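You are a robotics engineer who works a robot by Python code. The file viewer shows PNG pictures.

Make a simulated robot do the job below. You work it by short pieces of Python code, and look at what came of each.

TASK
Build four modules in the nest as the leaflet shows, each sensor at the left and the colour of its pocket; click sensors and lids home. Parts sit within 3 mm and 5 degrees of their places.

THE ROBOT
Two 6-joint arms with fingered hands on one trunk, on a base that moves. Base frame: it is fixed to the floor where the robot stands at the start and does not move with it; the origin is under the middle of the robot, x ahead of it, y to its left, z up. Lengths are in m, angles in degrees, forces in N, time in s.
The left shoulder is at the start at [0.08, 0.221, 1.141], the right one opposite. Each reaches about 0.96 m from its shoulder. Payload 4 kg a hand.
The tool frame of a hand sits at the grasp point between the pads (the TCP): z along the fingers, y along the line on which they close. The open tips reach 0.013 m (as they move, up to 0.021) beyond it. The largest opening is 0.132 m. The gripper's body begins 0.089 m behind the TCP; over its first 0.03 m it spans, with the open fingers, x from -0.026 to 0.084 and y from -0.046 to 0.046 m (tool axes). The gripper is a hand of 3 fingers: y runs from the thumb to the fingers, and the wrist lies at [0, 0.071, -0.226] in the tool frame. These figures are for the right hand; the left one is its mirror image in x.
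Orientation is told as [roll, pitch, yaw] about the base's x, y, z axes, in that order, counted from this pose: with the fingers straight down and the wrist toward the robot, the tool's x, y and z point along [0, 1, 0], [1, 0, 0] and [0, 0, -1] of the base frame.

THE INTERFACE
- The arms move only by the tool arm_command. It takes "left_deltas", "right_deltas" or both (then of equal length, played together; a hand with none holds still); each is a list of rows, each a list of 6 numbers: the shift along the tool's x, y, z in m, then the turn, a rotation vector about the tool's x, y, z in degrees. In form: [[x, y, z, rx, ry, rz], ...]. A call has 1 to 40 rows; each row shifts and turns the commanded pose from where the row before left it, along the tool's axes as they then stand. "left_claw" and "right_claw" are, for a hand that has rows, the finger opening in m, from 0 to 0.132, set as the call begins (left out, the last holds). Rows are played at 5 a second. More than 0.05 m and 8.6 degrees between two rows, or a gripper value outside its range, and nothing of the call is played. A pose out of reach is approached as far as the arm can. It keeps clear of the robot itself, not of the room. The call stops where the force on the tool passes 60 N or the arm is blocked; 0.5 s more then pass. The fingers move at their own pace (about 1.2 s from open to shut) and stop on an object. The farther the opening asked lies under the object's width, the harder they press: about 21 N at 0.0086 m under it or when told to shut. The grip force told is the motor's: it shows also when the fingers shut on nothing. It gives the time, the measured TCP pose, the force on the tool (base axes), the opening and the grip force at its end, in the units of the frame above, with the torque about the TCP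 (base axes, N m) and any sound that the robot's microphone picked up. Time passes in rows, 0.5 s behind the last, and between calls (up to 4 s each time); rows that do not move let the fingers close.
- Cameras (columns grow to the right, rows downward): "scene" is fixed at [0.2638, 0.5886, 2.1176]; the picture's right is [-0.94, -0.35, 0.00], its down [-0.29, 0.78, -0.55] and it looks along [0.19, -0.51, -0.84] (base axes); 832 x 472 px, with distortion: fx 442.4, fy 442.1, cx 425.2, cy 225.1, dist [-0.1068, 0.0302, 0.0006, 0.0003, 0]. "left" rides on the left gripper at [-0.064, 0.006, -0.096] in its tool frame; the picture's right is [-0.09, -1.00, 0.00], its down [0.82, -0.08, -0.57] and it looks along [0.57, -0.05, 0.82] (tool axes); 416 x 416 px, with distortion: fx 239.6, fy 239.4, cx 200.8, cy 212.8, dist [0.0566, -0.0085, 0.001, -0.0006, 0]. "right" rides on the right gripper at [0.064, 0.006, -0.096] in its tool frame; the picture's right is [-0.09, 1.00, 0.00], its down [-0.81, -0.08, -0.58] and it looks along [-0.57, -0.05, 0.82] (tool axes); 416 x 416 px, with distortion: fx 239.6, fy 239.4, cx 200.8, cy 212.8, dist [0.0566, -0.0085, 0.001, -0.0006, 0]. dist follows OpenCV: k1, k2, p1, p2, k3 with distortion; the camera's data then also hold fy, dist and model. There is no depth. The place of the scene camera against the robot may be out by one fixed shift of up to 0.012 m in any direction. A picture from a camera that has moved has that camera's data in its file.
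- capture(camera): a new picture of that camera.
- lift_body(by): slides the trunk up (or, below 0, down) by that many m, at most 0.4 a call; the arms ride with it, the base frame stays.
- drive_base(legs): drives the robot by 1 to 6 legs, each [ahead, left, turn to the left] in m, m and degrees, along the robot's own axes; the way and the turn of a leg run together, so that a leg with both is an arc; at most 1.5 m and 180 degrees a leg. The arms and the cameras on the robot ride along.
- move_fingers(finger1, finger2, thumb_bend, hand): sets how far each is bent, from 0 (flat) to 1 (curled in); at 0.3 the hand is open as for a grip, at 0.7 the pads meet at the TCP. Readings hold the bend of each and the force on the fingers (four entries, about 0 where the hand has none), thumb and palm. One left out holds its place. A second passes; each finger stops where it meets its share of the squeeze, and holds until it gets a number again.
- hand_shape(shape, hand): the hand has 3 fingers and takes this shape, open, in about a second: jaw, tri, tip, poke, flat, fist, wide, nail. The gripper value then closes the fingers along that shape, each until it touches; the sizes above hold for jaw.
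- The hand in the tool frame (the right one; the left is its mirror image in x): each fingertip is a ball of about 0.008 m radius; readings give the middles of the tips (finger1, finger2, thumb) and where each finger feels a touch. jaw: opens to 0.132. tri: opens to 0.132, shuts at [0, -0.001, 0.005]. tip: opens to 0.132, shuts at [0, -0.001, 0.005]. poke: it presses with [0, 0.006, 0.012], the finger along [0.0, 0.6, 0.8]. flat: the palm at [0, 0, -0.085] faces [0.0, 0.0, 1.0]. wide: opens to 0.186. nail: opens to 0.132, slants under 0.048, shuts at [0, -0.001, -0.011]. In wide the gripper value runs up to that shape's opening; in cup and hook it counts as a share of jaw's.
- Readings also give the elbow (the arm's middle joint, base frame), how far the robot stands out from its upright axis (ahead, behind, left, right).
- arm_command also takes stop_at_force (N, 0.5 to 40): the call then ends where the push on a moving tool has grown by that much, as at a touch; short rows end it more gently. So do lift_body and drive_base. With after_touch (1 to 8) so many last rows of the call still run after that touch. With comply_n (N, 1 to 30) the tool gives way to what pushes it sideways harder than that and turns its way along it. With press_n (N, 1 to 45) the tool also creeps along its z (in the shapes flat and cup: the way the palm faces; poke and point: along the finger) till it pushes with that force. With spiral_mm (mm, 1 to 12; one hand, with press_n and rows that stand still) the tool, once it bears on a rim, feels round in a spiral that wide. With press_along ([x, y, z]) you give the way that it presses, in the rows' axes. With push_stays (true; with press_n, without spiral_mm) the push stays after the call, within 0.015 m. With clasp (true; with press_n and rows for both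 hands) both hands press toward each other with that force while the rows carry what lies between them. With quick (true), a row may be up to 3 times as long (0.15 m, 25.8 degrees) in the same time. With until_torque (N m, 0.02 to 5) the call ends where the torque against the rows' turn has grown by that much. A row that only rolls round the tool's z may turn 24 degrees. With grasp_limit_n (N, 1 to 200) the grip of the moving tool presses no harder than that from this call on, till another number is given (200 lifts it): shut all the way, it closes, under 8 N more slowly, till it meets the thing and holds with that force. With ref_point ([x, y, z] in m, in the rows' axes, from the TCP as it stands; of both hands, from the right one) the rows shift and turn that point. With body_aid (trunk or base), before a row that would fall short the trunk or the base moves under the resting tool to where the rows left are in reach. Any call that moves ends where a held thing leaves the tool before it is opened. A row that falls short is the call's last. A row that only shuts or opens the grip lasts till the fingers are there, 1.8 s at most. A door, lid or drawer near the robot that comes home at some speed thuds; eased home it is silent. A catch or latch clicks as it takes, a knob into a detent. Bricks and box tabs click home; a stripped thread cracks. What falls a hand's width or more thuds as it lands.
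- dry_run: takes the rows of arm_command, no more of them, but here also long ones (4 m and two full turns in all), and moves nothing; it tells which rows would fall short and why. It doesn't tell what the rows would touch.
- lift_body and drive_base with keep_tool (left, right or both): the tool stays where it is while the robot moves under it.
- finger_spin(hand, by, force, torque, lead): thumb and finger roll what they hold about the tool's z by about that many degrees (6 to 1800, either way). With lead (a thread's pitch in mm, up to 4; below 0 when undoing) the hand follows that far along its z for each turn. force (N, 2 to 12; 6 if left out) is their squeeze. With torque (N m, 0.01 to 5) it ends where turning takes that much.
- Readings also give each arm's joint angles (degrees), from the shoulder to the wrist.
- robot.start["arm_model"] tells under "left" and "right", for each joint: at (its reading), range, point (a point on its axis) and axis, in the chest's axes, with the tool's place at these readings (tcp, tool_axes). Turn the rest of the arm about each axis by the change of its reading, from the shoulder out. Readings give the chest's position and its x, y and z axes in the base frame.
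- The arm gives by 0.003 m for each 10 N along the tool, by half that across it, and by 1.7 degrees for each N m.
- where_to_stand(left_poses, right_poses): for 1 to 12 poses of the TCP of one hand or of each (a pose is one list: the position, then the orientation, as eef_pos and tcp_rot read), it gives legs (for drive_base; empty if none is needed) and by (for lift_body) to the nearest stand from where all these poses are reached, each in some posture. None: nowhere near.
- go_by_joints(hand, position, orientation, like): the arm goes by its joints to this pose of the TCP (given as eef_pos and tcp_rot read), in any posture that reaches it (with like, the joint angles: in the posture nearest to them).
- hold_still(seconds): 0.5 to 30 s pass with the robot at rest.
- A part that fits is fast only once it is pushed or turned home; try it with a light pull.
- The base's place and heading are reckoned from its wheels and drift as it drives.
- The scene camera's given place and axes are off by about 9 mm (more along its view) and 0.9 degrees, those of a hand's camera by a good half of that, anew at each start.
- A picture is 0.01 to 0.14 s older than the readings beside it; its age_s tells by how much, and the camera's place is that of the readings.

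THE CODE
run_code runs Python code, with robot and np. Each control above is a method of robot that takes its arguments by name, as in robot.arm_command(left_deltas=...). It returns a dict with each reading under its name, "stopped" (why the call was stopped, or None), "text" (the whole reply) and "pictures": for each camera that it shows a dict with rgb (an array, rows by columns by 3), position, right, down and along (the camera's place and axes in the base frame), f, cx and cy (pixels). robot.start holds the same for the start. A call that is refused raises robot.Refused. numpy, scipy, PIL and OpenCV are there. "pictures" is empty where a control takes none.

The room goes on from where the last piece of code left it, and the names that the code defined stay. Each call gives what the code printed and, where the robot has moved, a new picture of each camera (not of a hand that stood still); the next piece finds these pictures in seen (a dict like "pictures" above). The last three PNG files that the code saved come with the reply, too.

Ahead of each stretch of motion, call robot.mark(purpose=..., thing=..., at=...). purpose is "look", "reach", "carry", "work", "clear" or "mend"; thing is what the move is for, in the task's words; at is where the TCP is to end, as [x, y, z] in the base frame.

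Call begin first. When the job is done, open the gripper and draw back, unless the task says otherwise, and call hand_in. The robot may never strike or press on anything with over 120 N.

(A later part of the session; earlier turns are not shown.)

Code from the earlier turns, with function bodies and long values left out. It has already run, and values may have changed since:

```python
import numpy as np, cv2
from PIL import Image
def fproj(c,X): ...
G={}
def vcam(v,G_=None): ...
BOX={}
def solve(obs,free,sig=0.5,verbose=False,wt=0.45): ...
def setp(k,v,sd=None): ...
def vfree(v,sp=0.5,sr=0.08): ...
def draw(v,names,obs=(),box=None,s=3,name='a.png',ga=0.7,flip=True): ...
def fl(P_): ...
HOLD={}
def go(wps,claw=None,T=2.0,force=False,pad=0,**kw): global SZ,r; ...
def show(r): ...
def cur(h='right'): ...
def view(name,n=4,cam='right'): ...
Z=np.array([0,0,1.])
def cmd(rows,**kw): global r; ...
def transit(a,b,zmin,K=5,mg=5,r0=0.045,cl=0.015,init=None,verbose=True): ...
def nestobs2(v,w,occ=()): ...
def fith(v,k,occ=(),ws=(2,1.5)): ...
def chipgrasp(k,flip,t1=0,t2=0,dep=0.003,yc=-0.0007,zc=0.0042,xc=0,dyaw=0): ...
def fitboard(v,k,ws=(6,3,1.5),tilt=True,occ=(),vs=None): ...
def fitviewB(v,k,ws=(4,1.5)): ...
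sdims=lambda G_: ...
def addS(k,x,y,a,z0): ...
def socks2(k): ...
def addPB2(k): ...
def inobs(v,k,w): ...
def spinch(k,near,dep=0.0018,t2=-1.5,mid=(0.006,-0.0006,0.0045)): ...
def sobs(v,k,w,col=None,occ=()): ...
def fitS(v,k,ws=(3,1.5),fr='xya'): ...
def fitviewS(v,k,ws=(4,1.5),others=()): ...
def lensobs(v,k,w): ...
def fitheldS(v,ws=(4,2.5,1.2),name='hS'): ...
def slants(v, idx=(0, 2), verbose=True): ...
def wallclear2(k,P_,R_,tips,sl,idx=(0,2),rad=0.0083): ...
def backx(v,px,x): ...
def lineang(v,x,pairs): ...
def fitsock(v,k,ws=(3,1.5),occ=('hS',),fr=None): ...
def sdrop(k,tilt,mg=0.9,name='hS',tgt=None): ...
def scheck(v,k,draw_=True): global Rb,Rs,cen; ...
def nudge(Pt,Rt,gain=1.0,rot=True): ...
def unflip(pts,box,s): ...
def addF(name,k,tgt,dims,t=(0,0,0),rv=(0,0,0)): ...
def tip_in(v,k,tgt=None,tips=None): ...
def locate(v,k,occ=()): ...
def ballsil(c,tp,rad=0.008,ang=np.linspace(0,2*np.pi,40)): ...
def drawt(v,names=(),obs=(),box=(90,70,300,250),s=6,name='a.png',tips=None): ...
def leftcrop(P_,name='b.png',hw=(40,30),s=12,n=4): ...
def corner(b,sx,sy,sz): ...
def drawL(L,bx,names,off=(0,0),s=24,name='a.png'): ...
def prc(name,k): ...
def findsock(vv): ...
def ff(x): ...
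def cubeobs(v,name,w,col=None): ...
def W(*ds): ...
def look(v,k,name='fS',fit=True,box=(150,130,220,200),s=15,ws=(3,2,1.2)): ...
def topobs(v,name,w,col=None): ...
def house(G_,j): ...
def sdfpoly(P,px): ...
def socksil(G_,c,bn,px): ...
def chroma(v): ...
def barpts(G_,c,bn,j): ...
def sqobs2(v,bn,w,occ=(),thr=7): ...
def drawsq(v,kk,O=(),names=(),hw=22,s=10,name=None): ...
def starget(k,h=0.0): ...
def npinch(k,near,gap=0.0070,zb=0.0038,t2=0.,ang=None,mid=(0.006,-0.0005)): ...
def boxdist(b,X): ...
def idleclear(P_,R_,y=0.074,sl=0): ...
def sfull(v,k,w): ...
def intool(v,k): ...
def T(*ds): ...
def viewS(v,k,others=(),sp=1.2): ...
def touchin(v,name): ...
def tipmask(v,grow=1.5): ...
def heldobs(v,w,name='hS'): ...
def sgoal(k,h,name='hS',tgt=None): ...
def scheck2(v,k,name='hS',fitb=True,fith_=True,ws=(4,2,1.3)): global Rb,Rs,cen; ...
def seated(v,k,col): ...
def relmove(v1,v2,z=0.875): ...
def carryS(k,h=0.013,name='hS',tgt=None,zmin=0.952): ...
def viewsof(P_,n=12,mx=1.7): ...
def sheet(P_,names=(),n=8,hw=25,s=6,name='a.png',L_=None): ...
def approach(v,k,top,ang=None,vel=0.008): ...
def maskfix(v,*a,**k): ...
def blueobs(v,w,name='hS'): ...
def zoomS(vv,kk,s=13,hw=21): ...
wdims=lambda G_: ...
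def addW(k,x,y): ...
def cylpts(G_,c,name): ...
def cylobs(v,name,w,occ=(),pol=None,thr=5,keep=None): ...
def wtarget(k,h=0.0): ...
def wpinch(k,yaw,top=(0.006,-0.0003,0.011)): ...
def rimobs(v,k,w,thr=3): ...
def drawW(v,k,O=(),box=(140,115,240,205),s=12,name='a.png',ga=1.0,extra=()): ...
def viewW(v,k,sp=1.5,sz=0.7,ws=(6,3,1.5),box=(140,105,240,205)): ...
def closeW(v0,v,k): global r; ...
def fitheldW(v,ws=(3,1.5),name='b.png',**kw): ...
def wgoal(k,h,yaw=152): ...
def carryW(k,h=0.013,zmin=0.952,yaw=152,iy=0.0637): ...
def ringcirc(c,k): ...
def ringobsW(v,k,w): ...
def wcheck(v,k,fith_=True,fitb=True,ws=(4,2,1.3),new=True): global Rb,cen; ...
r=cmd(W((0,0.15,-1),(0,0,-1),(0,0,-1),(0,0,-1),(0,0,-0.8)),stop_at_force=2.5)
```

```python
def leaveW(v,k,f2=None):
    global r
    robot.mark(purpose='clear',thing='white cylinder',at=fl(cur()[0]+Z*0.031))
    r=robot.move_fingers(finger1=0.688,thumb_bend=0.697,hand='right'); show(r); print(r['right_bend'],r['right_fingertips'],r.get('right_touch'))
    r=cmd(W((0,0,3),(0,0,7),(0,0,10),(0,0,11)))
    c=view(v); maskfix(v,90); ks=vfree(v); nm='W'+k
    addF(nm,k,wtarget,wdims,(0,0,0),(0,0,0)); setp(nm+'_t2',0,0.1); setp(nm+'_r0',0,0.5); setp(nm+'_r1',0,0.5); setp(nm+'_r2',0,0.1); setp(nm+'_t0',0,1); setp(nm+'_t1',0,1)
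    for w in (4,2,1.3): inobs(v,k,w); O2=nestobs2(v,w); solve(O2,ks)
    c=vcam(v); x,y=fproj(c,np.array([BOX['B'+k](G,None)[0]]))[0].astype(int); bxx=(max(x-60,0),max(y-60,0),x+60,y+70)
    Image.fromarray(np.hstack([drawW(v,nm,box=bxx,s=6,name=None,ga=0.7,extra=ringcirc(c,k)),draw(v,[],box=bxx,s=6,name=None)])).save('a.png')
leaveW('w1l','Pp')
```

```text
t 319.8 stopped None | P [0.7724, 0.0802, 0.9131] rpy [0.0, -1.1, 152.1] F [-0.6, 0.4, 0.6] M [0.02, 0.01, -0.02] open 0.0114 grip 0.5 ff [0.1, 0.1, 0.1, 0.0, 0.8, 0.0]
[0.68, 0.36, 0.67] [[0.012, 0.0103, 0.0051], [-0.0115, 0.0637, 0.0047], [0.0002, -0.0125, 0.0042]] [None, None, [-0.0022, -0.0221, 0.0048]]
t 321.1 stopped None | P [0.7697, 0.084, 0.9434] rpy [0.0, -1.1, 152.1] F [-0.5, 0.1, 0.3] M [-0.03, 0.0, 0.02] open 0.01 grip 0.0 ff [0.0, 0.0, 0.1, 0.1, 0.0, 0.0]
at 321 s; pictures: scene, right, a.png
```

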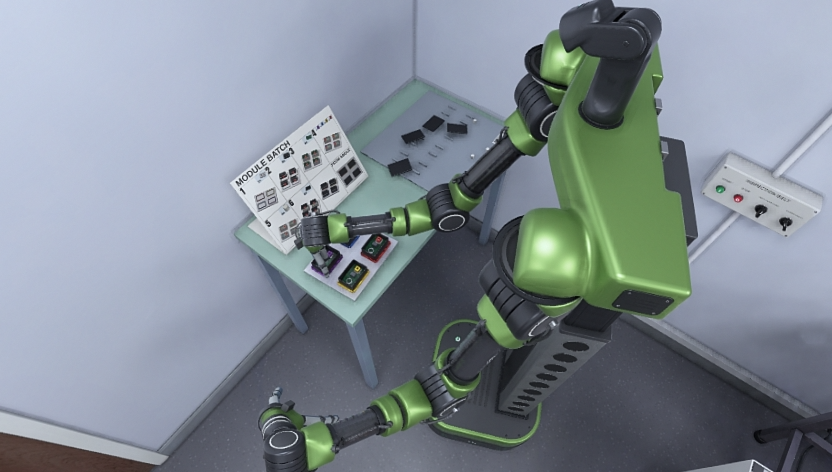

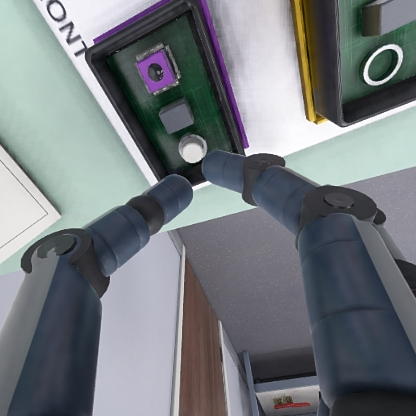

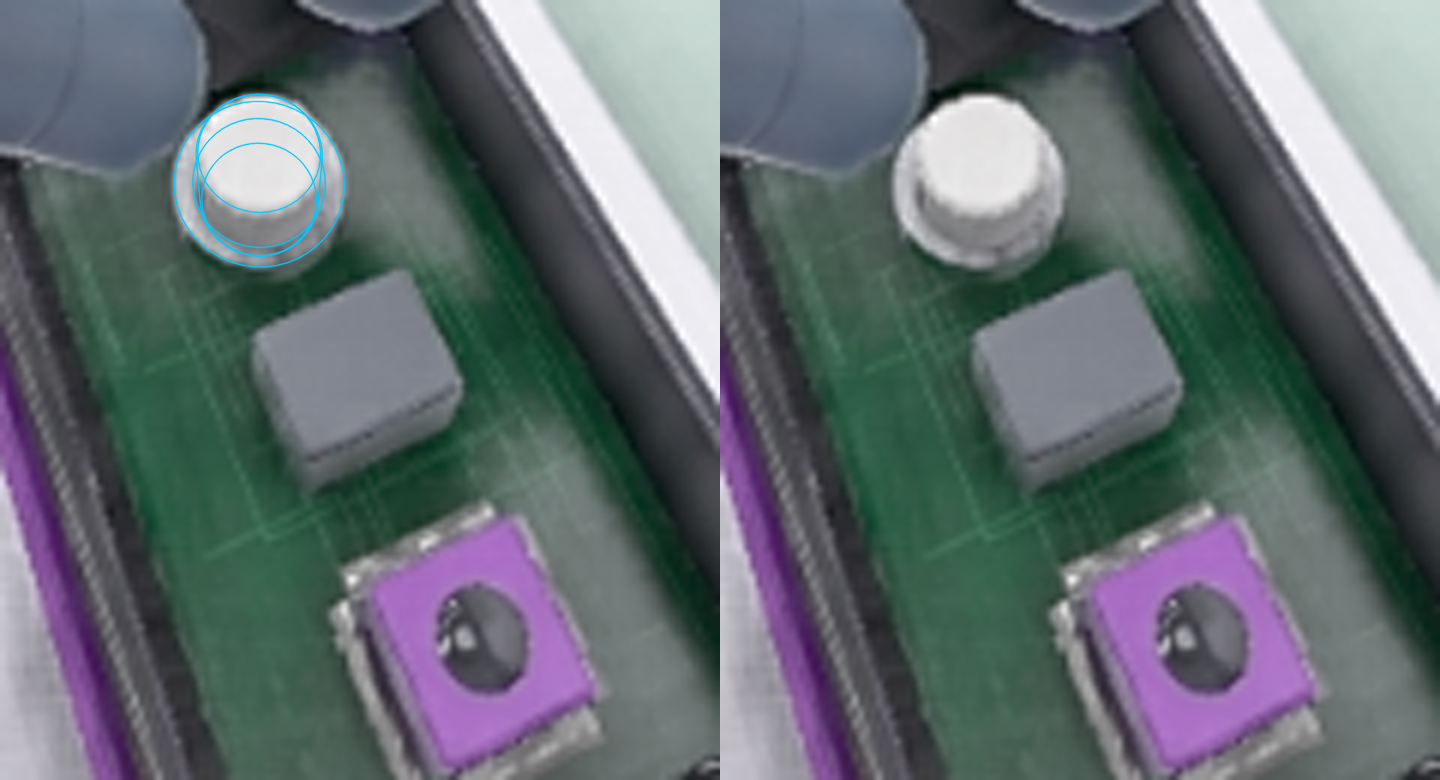

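```python
G['W3x']+=0.0005; G['W3y']+=0.0003
PS,RS=wpinch('W3',106); robot.mark(purpose='reach',thing='white cylinder',at=fl(PS))
tr_=transit(cur(),(PS+Z*0.04,RS),0.945,verbose=False); go(tr_+[(PS+Z*0.017,RS,0.02)]); print(r['right_bend'],r['right_fingertips'])
t=viewW('w3a','W3',sp=3,ws=(8,4,1.5))
```

```text
rows 20 margins [43 11 32 33 45 12 52] max step 7.5 room 0.129 q_end [  64   -2    0  100  -13  -60 -160]
t 326.1 stopped None | P [0.4762, -0.5566, 0.9091] rpy [0.2, -0.1, 106.0] F [-0.4, 0.2, -0.5] M [0.0, 0.03, 0.0] open 0.01 grip 0.0 ff [0.0, 0.0, 0.1, 0.0, 0.0, 0.1]
   err mm/deg [ 3.6 -1.  -1.2] [0.04 0.22 0.  ]
[0.68, 0.36, 0.69] [[0.012, 0.0103, 0.0051], [-0.0115, 0.0637, 0.0047], [0.0006, -0.0107, 0.0035]]
w3a W3:42/0.28 rim:14/0.34
view [-0.3  1.5 -0.3] [0.3 0.1 0.7]
top in tool [ 9.4  0.6 26.9]
at 326 s; pictures: scene, right, a.png
```

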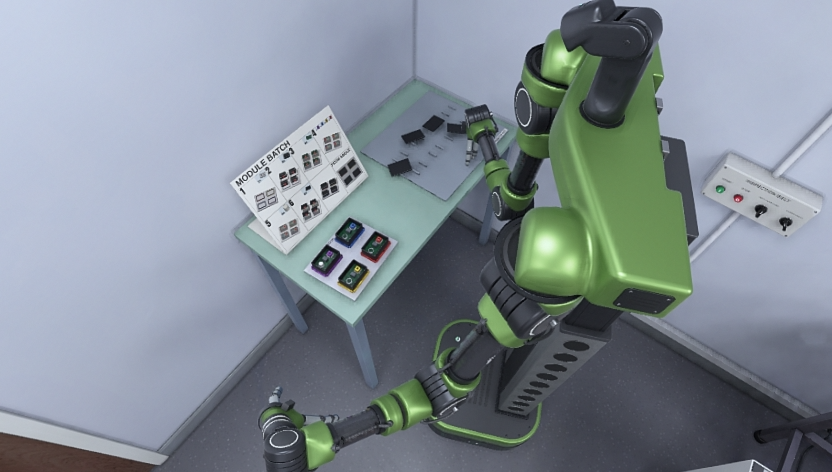

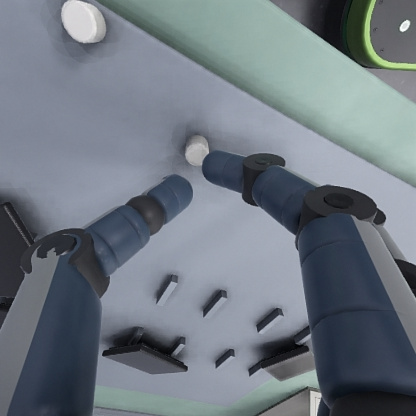

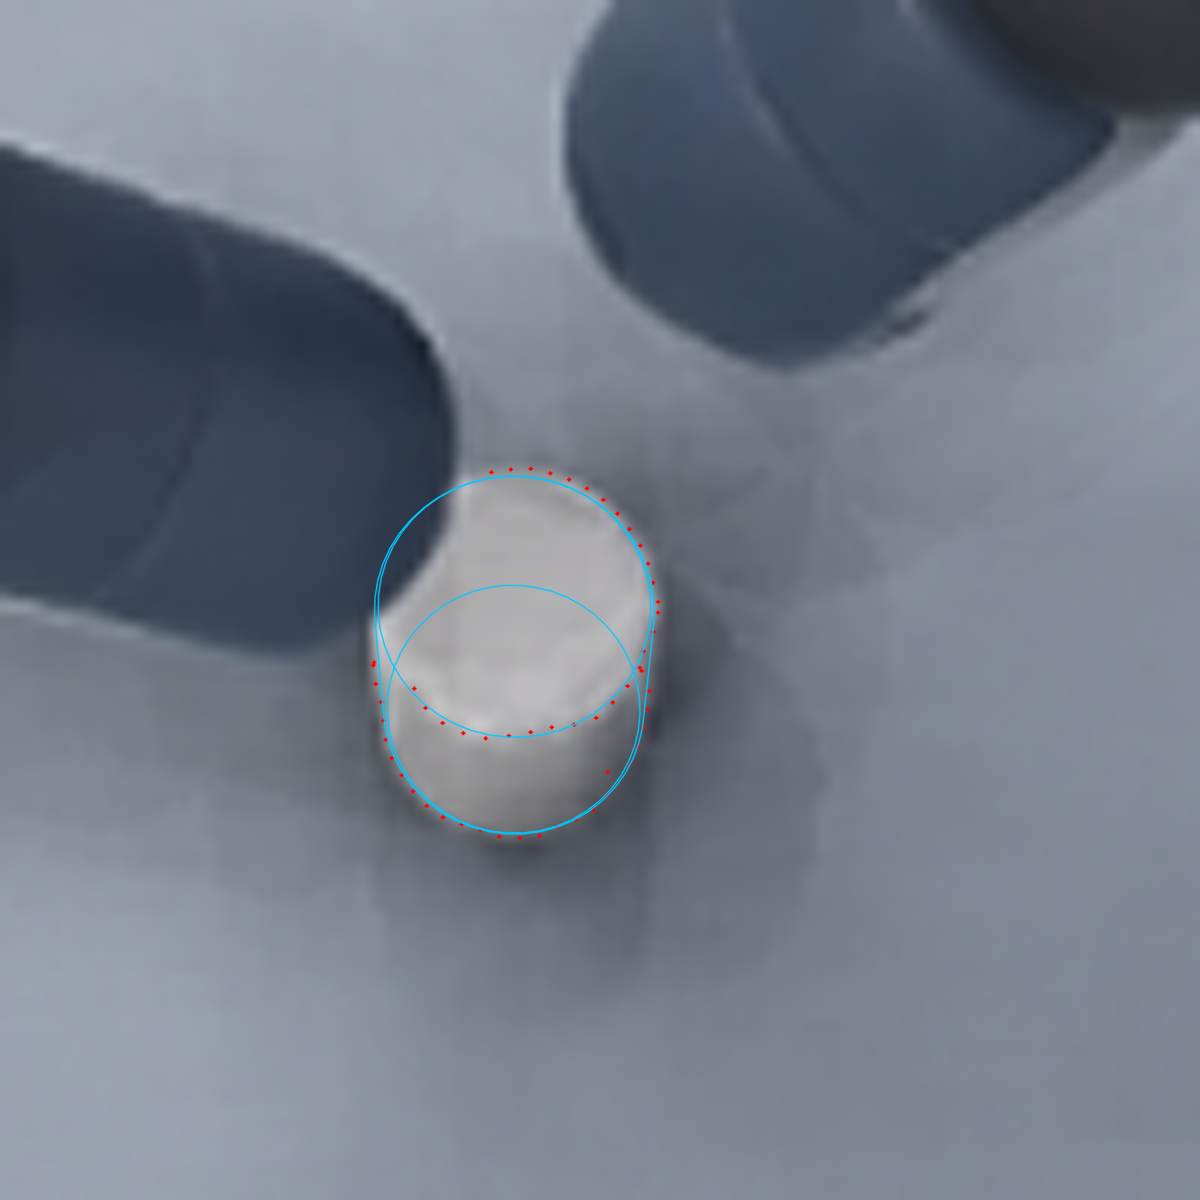

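```python
r=approach('w3a','W3',(6.6,0.1,12.6)); t=viewW('w3b','W3',sp=3)
```

```text
move [ -2.9  -0.3 -14.3]
t 327.1 stopped None | P [0.474, -0.5549, 0.8958] rpy [0.2, -0.1, 106.0] F [1.1, 1.3, 0.2] M [0.03, 0.03, -0.01] open 0.01 grip 0.1 ff [0.1, 0.0, 0.1, 0.1, 0.0, 0.1]
w3b W3:32/0.23 rim:12/0.21
view [-0.1  1.2 -0.2] [0.3 0.1 0.7]
top in tool [ 7.4 -1.7 13.7]
at 327 s; pictures: scene, right, a.png
```

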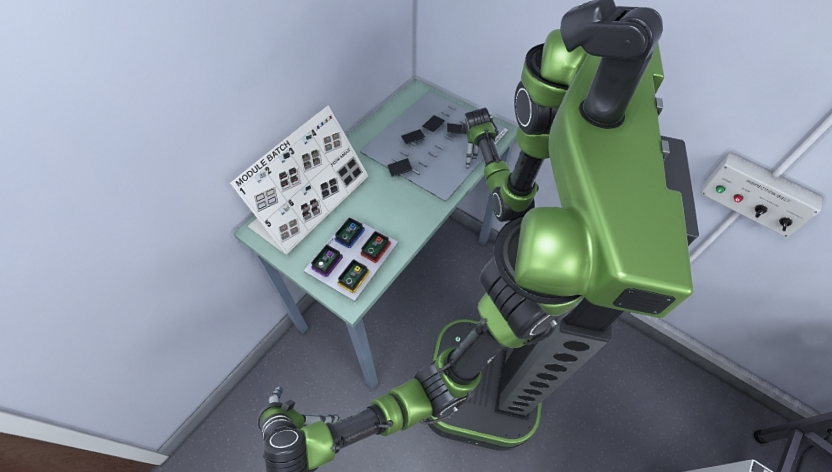

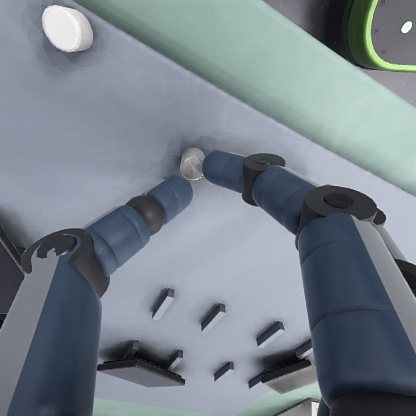

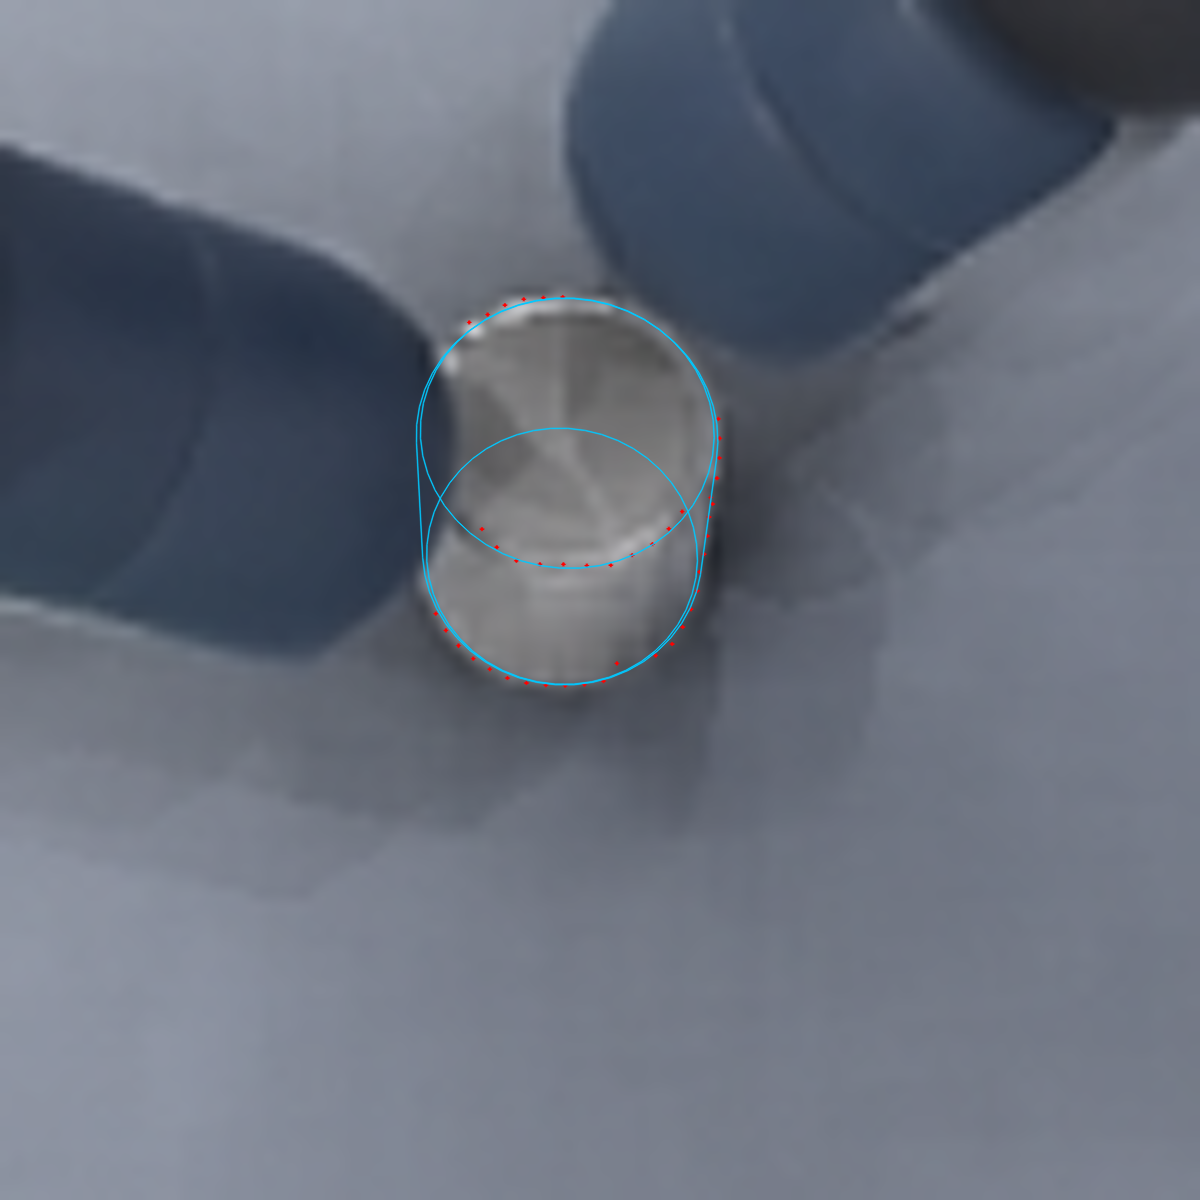

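```python
r=cmd(T((0.8,-1.3,0.8),(0.1,-0.2,1.3),(0,0,1.2))); print(r.get('right_touch')); t=viewW('w3c','W3',sp=3)
if abs(t[0]-6.1)<0.8 and abs(t[1])<1.0 and t[2]<11.1: closeW('w3c','w3d','W3')
```

```text
t 328.1 stopped None | P [0.4722, -0.5569, 0.8913] rpy [0.2, -0.1, 106.0] F [0.0, 0.0, -0.1] M [-0.02, 0.0, 0.02] open 0.01 grip 0.1 ff [0.0, 0.0, 0.1, 0.0, 0.1, 0.0]
None
w3c W3:26/0.32 rim:8/0.33
view [ 0.4  1.5 -0.3] [0.4 0.2 0.7]
top in tool [5.9 0.4 9.3]
t 328.9 stopped None | P [0.4721, -0.5569, 0.8917] rpy [0.2, 0.0, 106.0] F [1.2, 0.2, 0.2] M [0.03, 0.01, 0.01] open 0.004 grip 3.7 ff [3.9, 0.0, 0.0, 0.0, 4.2, 0.1]
[0.69, 0.36, 0.74] [[0.0123, 0.0095, 0.0046], [-0.0115, 0.0637, 0.0047], [0.0004, -0.0044, 0.0013]] [[0.0073, 0.0078, 0.0132], None, [0.0042, -0.0054, 0.0123]]
w3d hW:20/0.06
inhand [ 0.3 -0.4 -0.   1.1 -0.3  0. ] top [6.2 0.9 9.4] bottom [ 6.2  0.7 22.5]
at 329 s; pictures: scene, right, a.png, b.png
```

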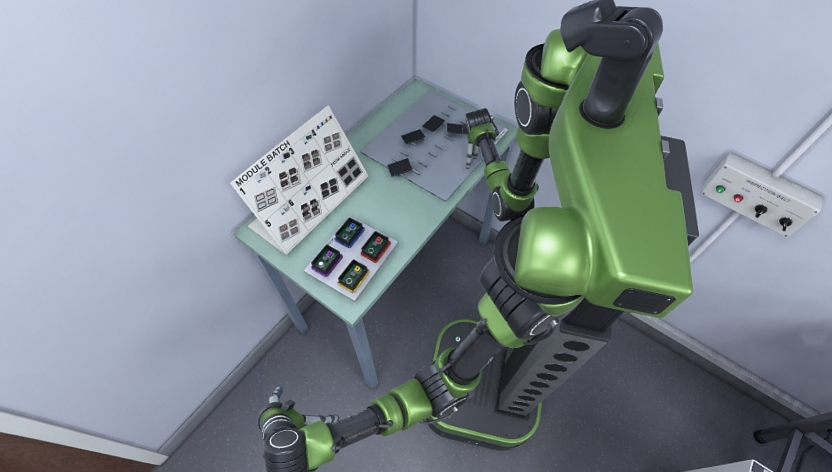

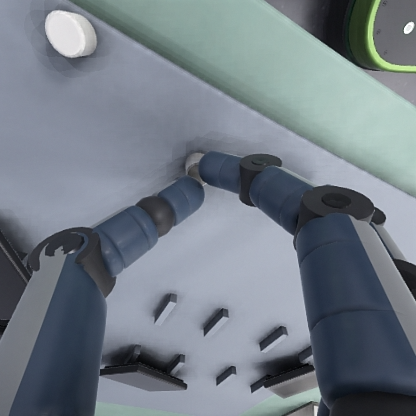

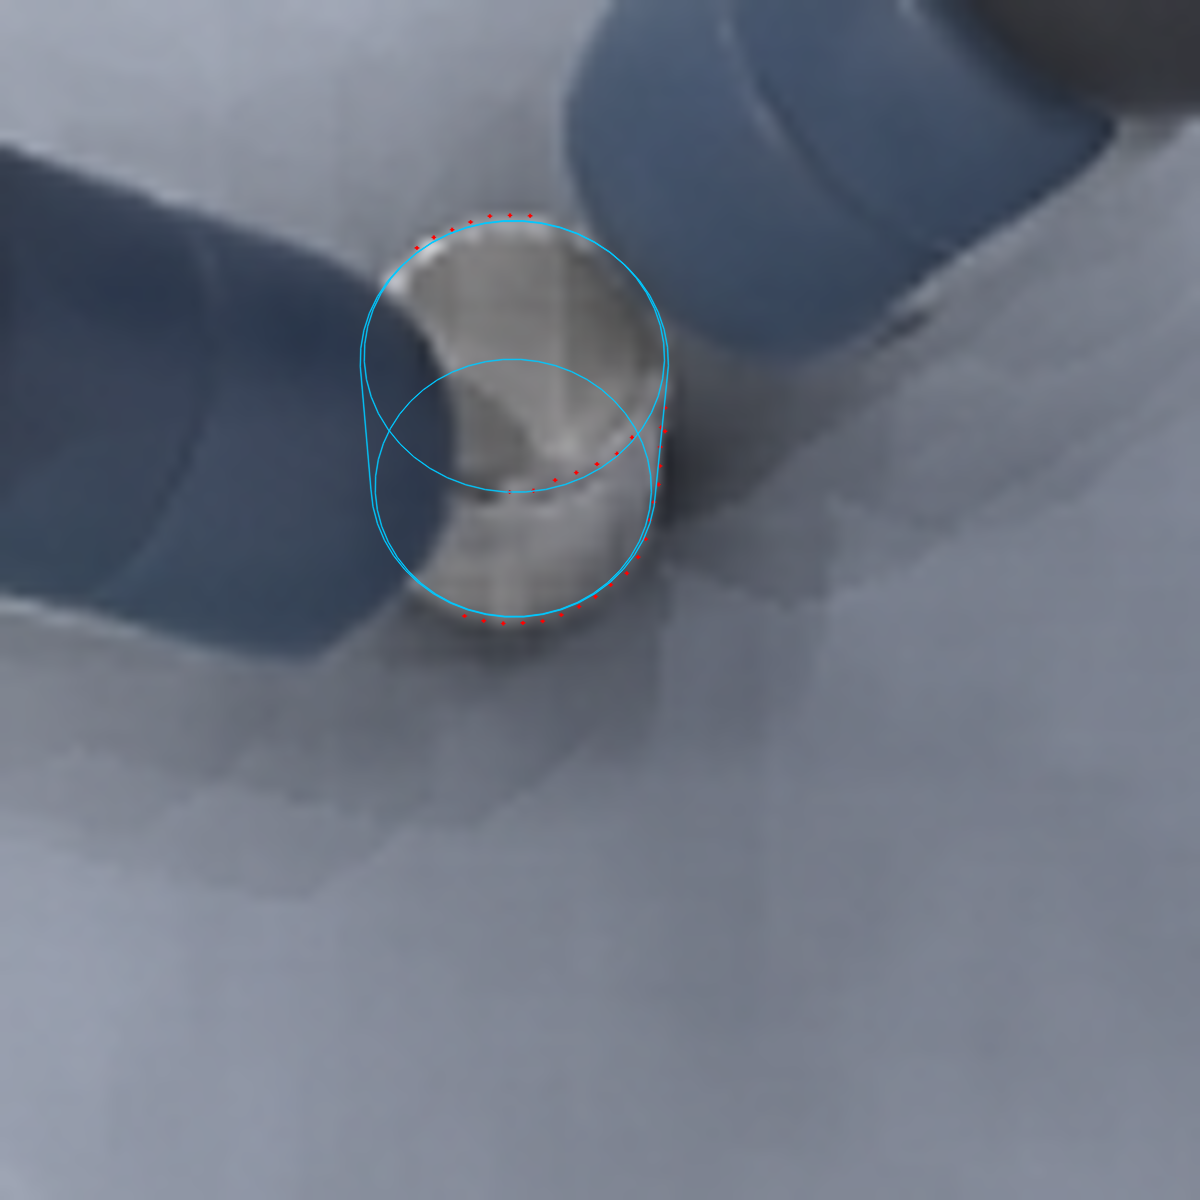

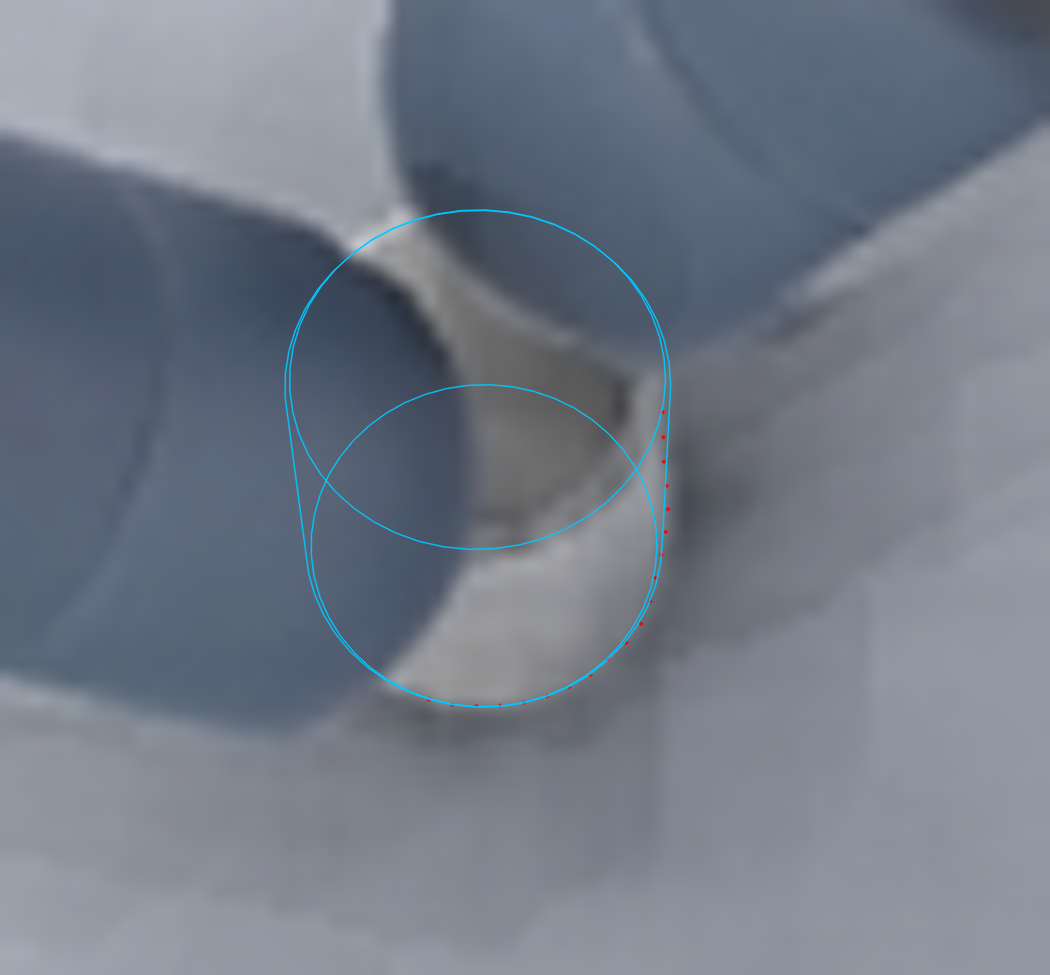

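```python
def liftW(v,k,ztop=10.3):
    global r
    robot.mark(purpose='carry',thing='white cylinder',at=fl(wtarget(k)[0]+Z*0.017))
    r=cmd(T((0,0,-0.6),(0,0,-1.0),(0,0,-2),(0,0,-3.5),(0,0,-4))); print(r['right_bend'],r.get('right_touch'))
    c=view(v); maskfix(v,90); z0=HOLD['hW'][0][2]*1e3-G['wh']*500; setp('hW_t2',z0-ztop,0.2); O=fitheldW(v)
    ff_=r['right_finger forces']; return min(ff_[0],ff_[4])>2.0 and abs(G['hW_t0'])<1.6 and abs(G['hW_t1'])<1.8
if liftW('w3e','Pb'): carryW('Pb',h=0.012); bot=wcheck('w3f','Pb')
```

```text
t 330.3 stopped None | P [0.4696, -0.5591, 0.9031] rpy [0.2, 0.0, 106.0] F [0.1, 0.0, 0.9] M [0.0, -0.01, -0.02] open 0.004 grip 3.8 ff [3.7, 0.1, 0.1, 0.0, 3.7, 0.1]
[0.69, 0.36, 0.74] [[0.0069, 0.0081, 0.0133], None, [0.0056, -0.0036, 0.0119]]
w3e hW:19/0.07
inhand [-0.1 -0.4 -1.   1.2 -0.3  0. ] top [ 5.7  0.9 10.3] bottom [ 5.8  0.6 23.5]
[ 0.7512 -0.0424  0.9241] [ -0.3  -1.2 152. ] {'Pp': 26.1, 'Pb': 21.6, 'Py': 25.3, 'Pr': 20.6}
rows 22 margins [42 13 32 38 45 11 78] max step 5.7 room 0.104 q_end [ -13   14    0   83  -30  -71 -128]
t 335.8 stopped None | P [0.7529, -0.0414, 0.925] rpy [-0.5, -1.1, 151.8] F [0.4, 0.2, 0.2] M [-0.02, 0.0, 0.02] open 0.0039 grip 3.5 ff [3.5, 0.1, 0.0, 0.0, 3.7, 0.0]
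   err mm/deg [1.7 1.  0.9] [ 0.18 -0.19 -0.21]
[0.69, 0.36, 0.74] [[0.0069, 0.0076, 0.0133], None, [0.0052, -0.0039, 0.0121]]
w3f hW:12/0.09
w3f nest:34/0.14 Pp0:5/0.31 Pp1:7/0.03 Pb0:20/0.12 Py1:11/0.28 Pr2:19/0.28 ro:29/0.09 ri:25/0.06 SPb:54/0.84 lens:17/0.74
inhand bottom [ 5.7  0.8 23.5] board [ 1.25  1.9  -0.06] view [-1.3  0.3  0.5]
bottom in ring frame [-1.18  0.13 13.  ] axis [0.5 0.4] F [-0.3  0.4  0.2]
at 336 s; pictures: scene, right, b.png, a.png
```

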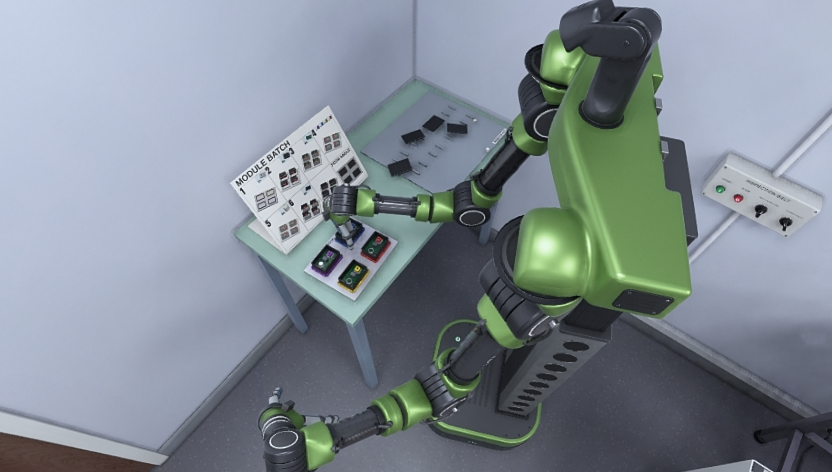

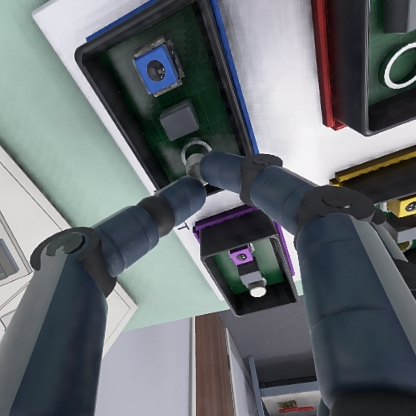

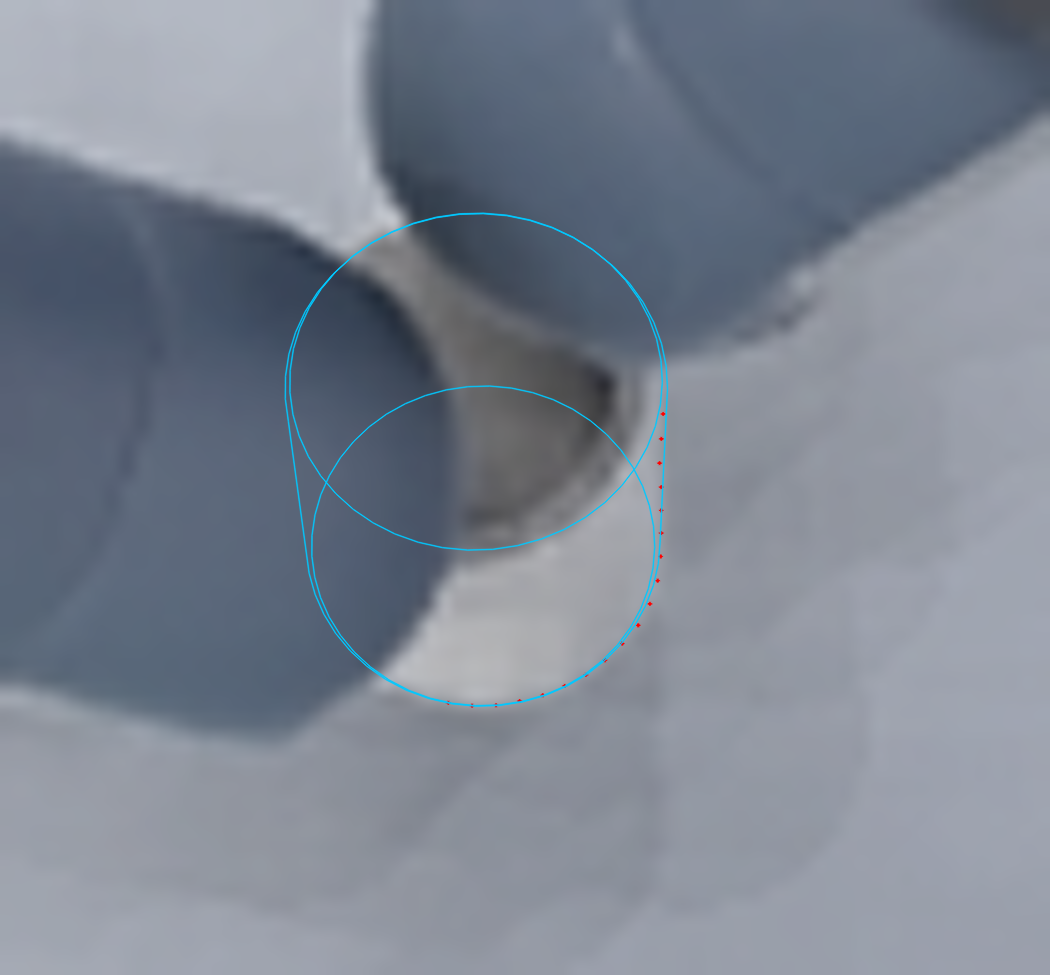

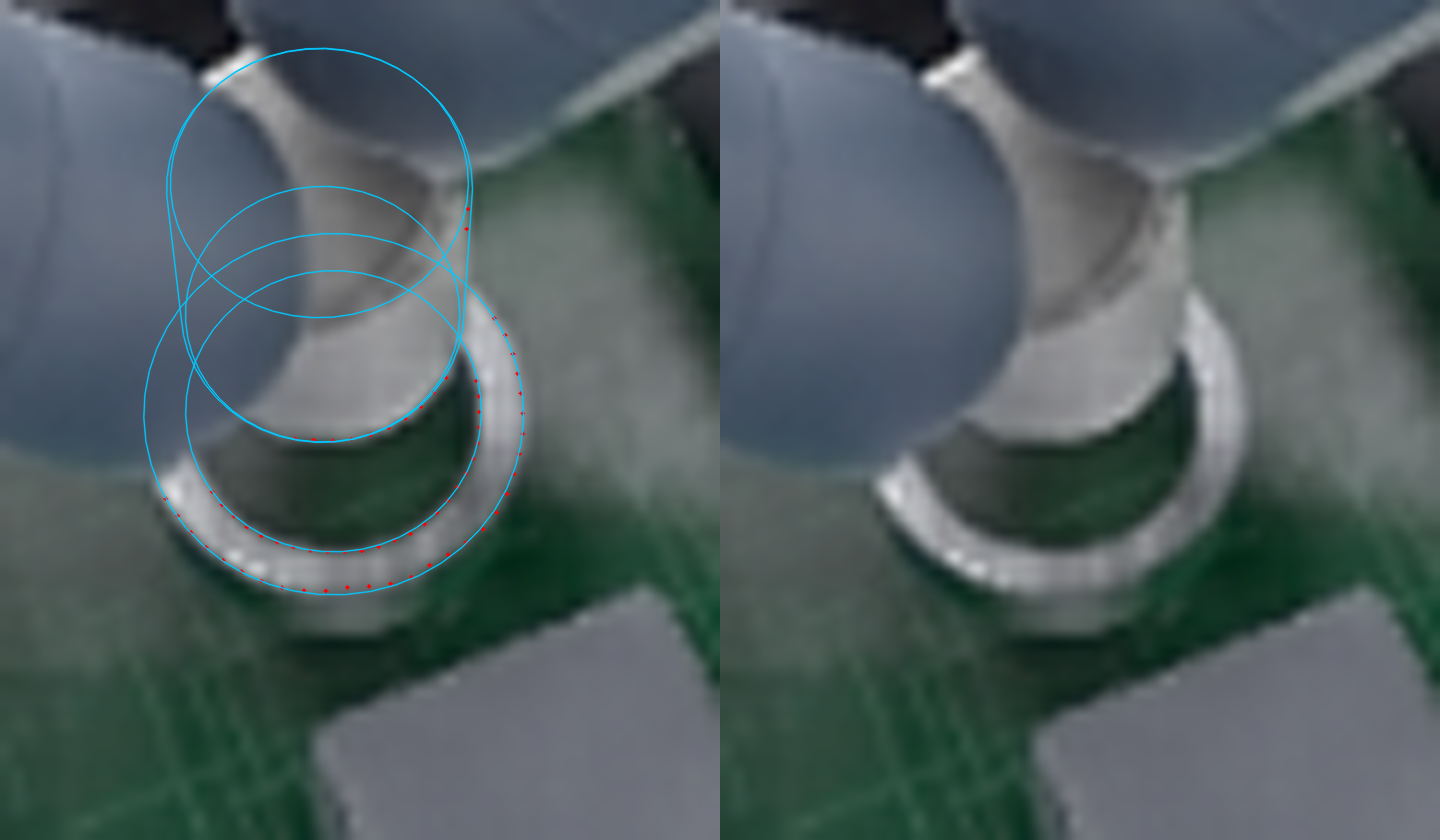

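```python
import inspect
print(cur())
print({k:(v if not isinstance(v,(dict,)) else '...') for k,v in r.items() if k not in ('text','pictures')})
```

```text
(array([ 0.75157481, -0.04134934,  0.92515818]), array([[-0.47139376, -0.88181535, -0.01377017],
       [-0.88188514,  0.47117175,  0.01660658],
       [-0.00815583,  0.01997195, -0.99976727]]))
{'stopped': None, 'time_s': 335.8, 'left_eef_pos': [0.5622, 0.4953, 1.0555], 'left_tcp_rot': [26.9, 2.3, 173.8], 'left_force': [0.0, 0.6, -0.5], 'left_moment': [-0.02, 0.01, 0.01], 'left_opening': 0.1319, 'left_finger_force': 0.1, 'left_shape': 'jaw', 'left_bend': [0.3, 0.3, 0.3], 'left_finger forces': [0.0, 0.0, 0.0, 0.0, 0.0, 0.0], 'left_fingertips': [[-0.0118, 0.0741, 0.0054], [0.0119, 0.0736, 0.0056], [0.0001, -0.0747, 0.0041]], 'left_joint angles': [41.6, 14.2, 0.0, 100.1, 49.5, -100.4, 150.0], 'left_elbow': [0.2771, 0.3553, 1.1509], 'right_eef_pos': [0.7529, -0.0414, 0.925], 'right_tcp_rot': [-0.5, -1.1, 151.8], 'right_force': [0.4, 0.2, 0.2], 'right_moment': [-0.02, 0.0, 0.02], 'right_opening': 0.0039, 'right_finger_force': 3.5, 'right_shape': 'fingers', 'right_bend': [0.69, 0.36, 0.74], 'right_finger forces': [3.5, 0.1, 0.0, 0.0, 3.7, 0.0], 'right_fingertips': [[0.0117, 0.0099, 0.0051], [-0.0115, 0.0637, 0.0047], [0.0003, -0.0038, 0.0015]], 'right_touch': [[0.0069, 0.0076, 0.0133], None, [0.0052, -0.0039, 0.0121]], 'right_joint angles': [-13.4, 13.7, 0.0, 83.6, -29.6, -71.5, -127.9], 'right_elbow': [0.3707, -0.1346, 1.1481], "right joints allow a turn about the tool's z of": [80.0, -30.0], 'trunk travel left (down, up)': [-0.755, 0.085], 'robot x, y, heading': [0.1413, 0.0296, 7.5], 'stands out': [0.645, 0.29, 0.591, 0.306], 'chest position': [0.1467, 0.0307, 1.5013], 'chest axes': [[0.9915, 0.13, -0.0023], [-0.13,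 0.9915, -0.0009], [0.0022, 0.0012, 1.0]], 'stops so far': 1}
at 336 s; pictures: none, as the robot has not moved
```

```python
robot.mark(purpose='carry',thing='white cylinder',at=fl(cur()[0]-Z*0.012))
r=cmd(W((0.7,-0.1,-2.8),(0.45,-0.05,-2.0),(0,0,-0.7)),stop_at_force=3)
bot=wcheck('w3g','Pb',fith_=False)
```

```text
t 336.6 stopped None | P [0.7524, -0.0409, 0.9196] rpy [-0.4, -1.1, 151.8] F [-0.9, -0.4, -0.2] M [0.03, -0.04, 0.04] open 0.0039 grip 3.7 ff [3.6, 0.1, 0.1, 0.0, 3.5, 0.0]
w3g nest:35/0.19 Pp0:1/0.19 Pp1:8/0.15 Pb0:22/0.13 Py1:10/0.26 Pr2:19/0.27 ro:20/0.12 ri:18/0.11 SPb:54/0.87 lens:21/0.89
inhand bottom [ 5.7  0.8 23.5] board [ 1.15  1.97 -0.09] view [-0.5 -0.7 -0.3]
bottom in ring frame [-0.58  0.4   7.79] axis [0.4 0.4] F [ 0.5 -0.8 -0.2]
at 337 s; pictures: scene, right, a.png
```

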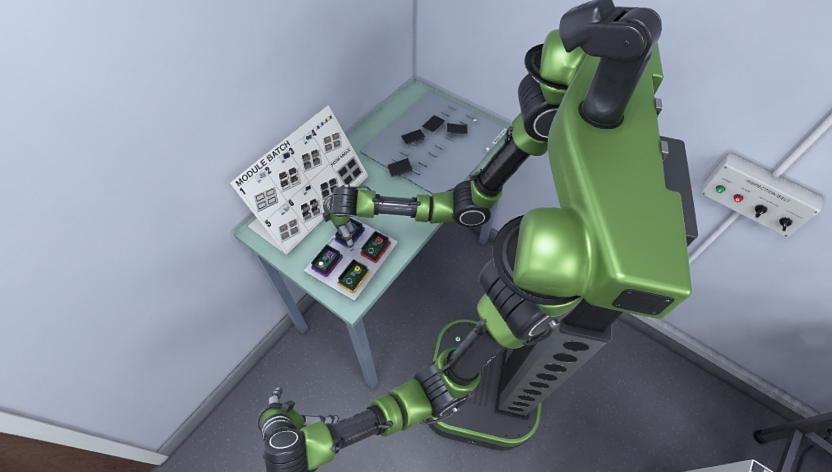

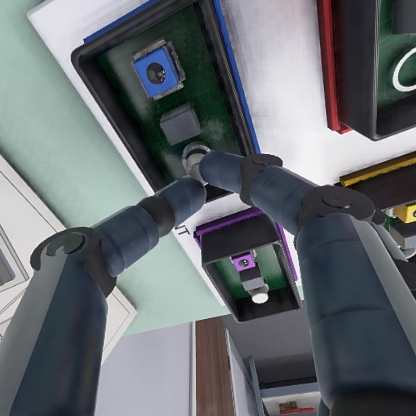

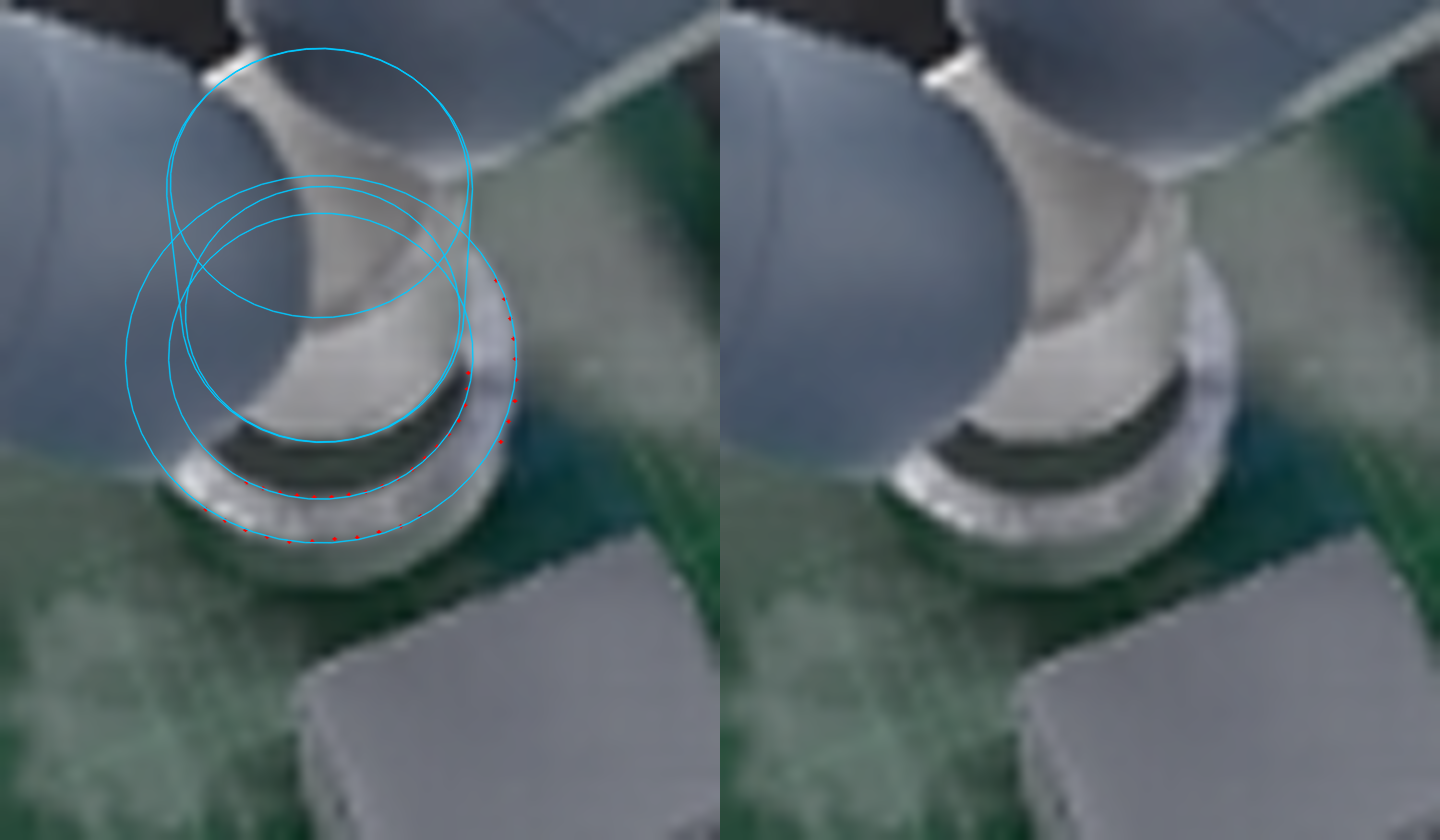

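```python
r=cmd(W((0.75,-0.35,-0.5),(0.05,-0.05,-0.4)),stop_at_force=2.5)
bot=wcheck('w3h','Pb',fith_=False)
```

```text
t 337.4 stopped None | P [0.7513, -0.0428, 0.9188] rpy [-0.5, -1.1, 151.8] F [-0.7, 0.2, 0.3] M [-0.01, -0.03, 0.0] open 0.0039 grip 3.6 ff [3.6, 0.0, 0.0, 0.0, 3.7, 0.0]
w3h nest:34/0.33 Pp0:2/0.16 Pp1:8/0.07 Pb0:22/0.19 Py1:10/0.11 Pr2:20/0.10 ro:20/0.19 SPb:40/0.69 lens:20/1.08
inhand bottom [ 5.7  0.8 23.5] board [ 1.41  2.03 -0.11] view [-0.5 -0.7  0.5]
bottom in ring frame [ 1.82 -0.01  7.54] axis [0.4 0.3] F [-0.1 -0.7  0.3]
at 337 s; pictures: scene, a.png
```

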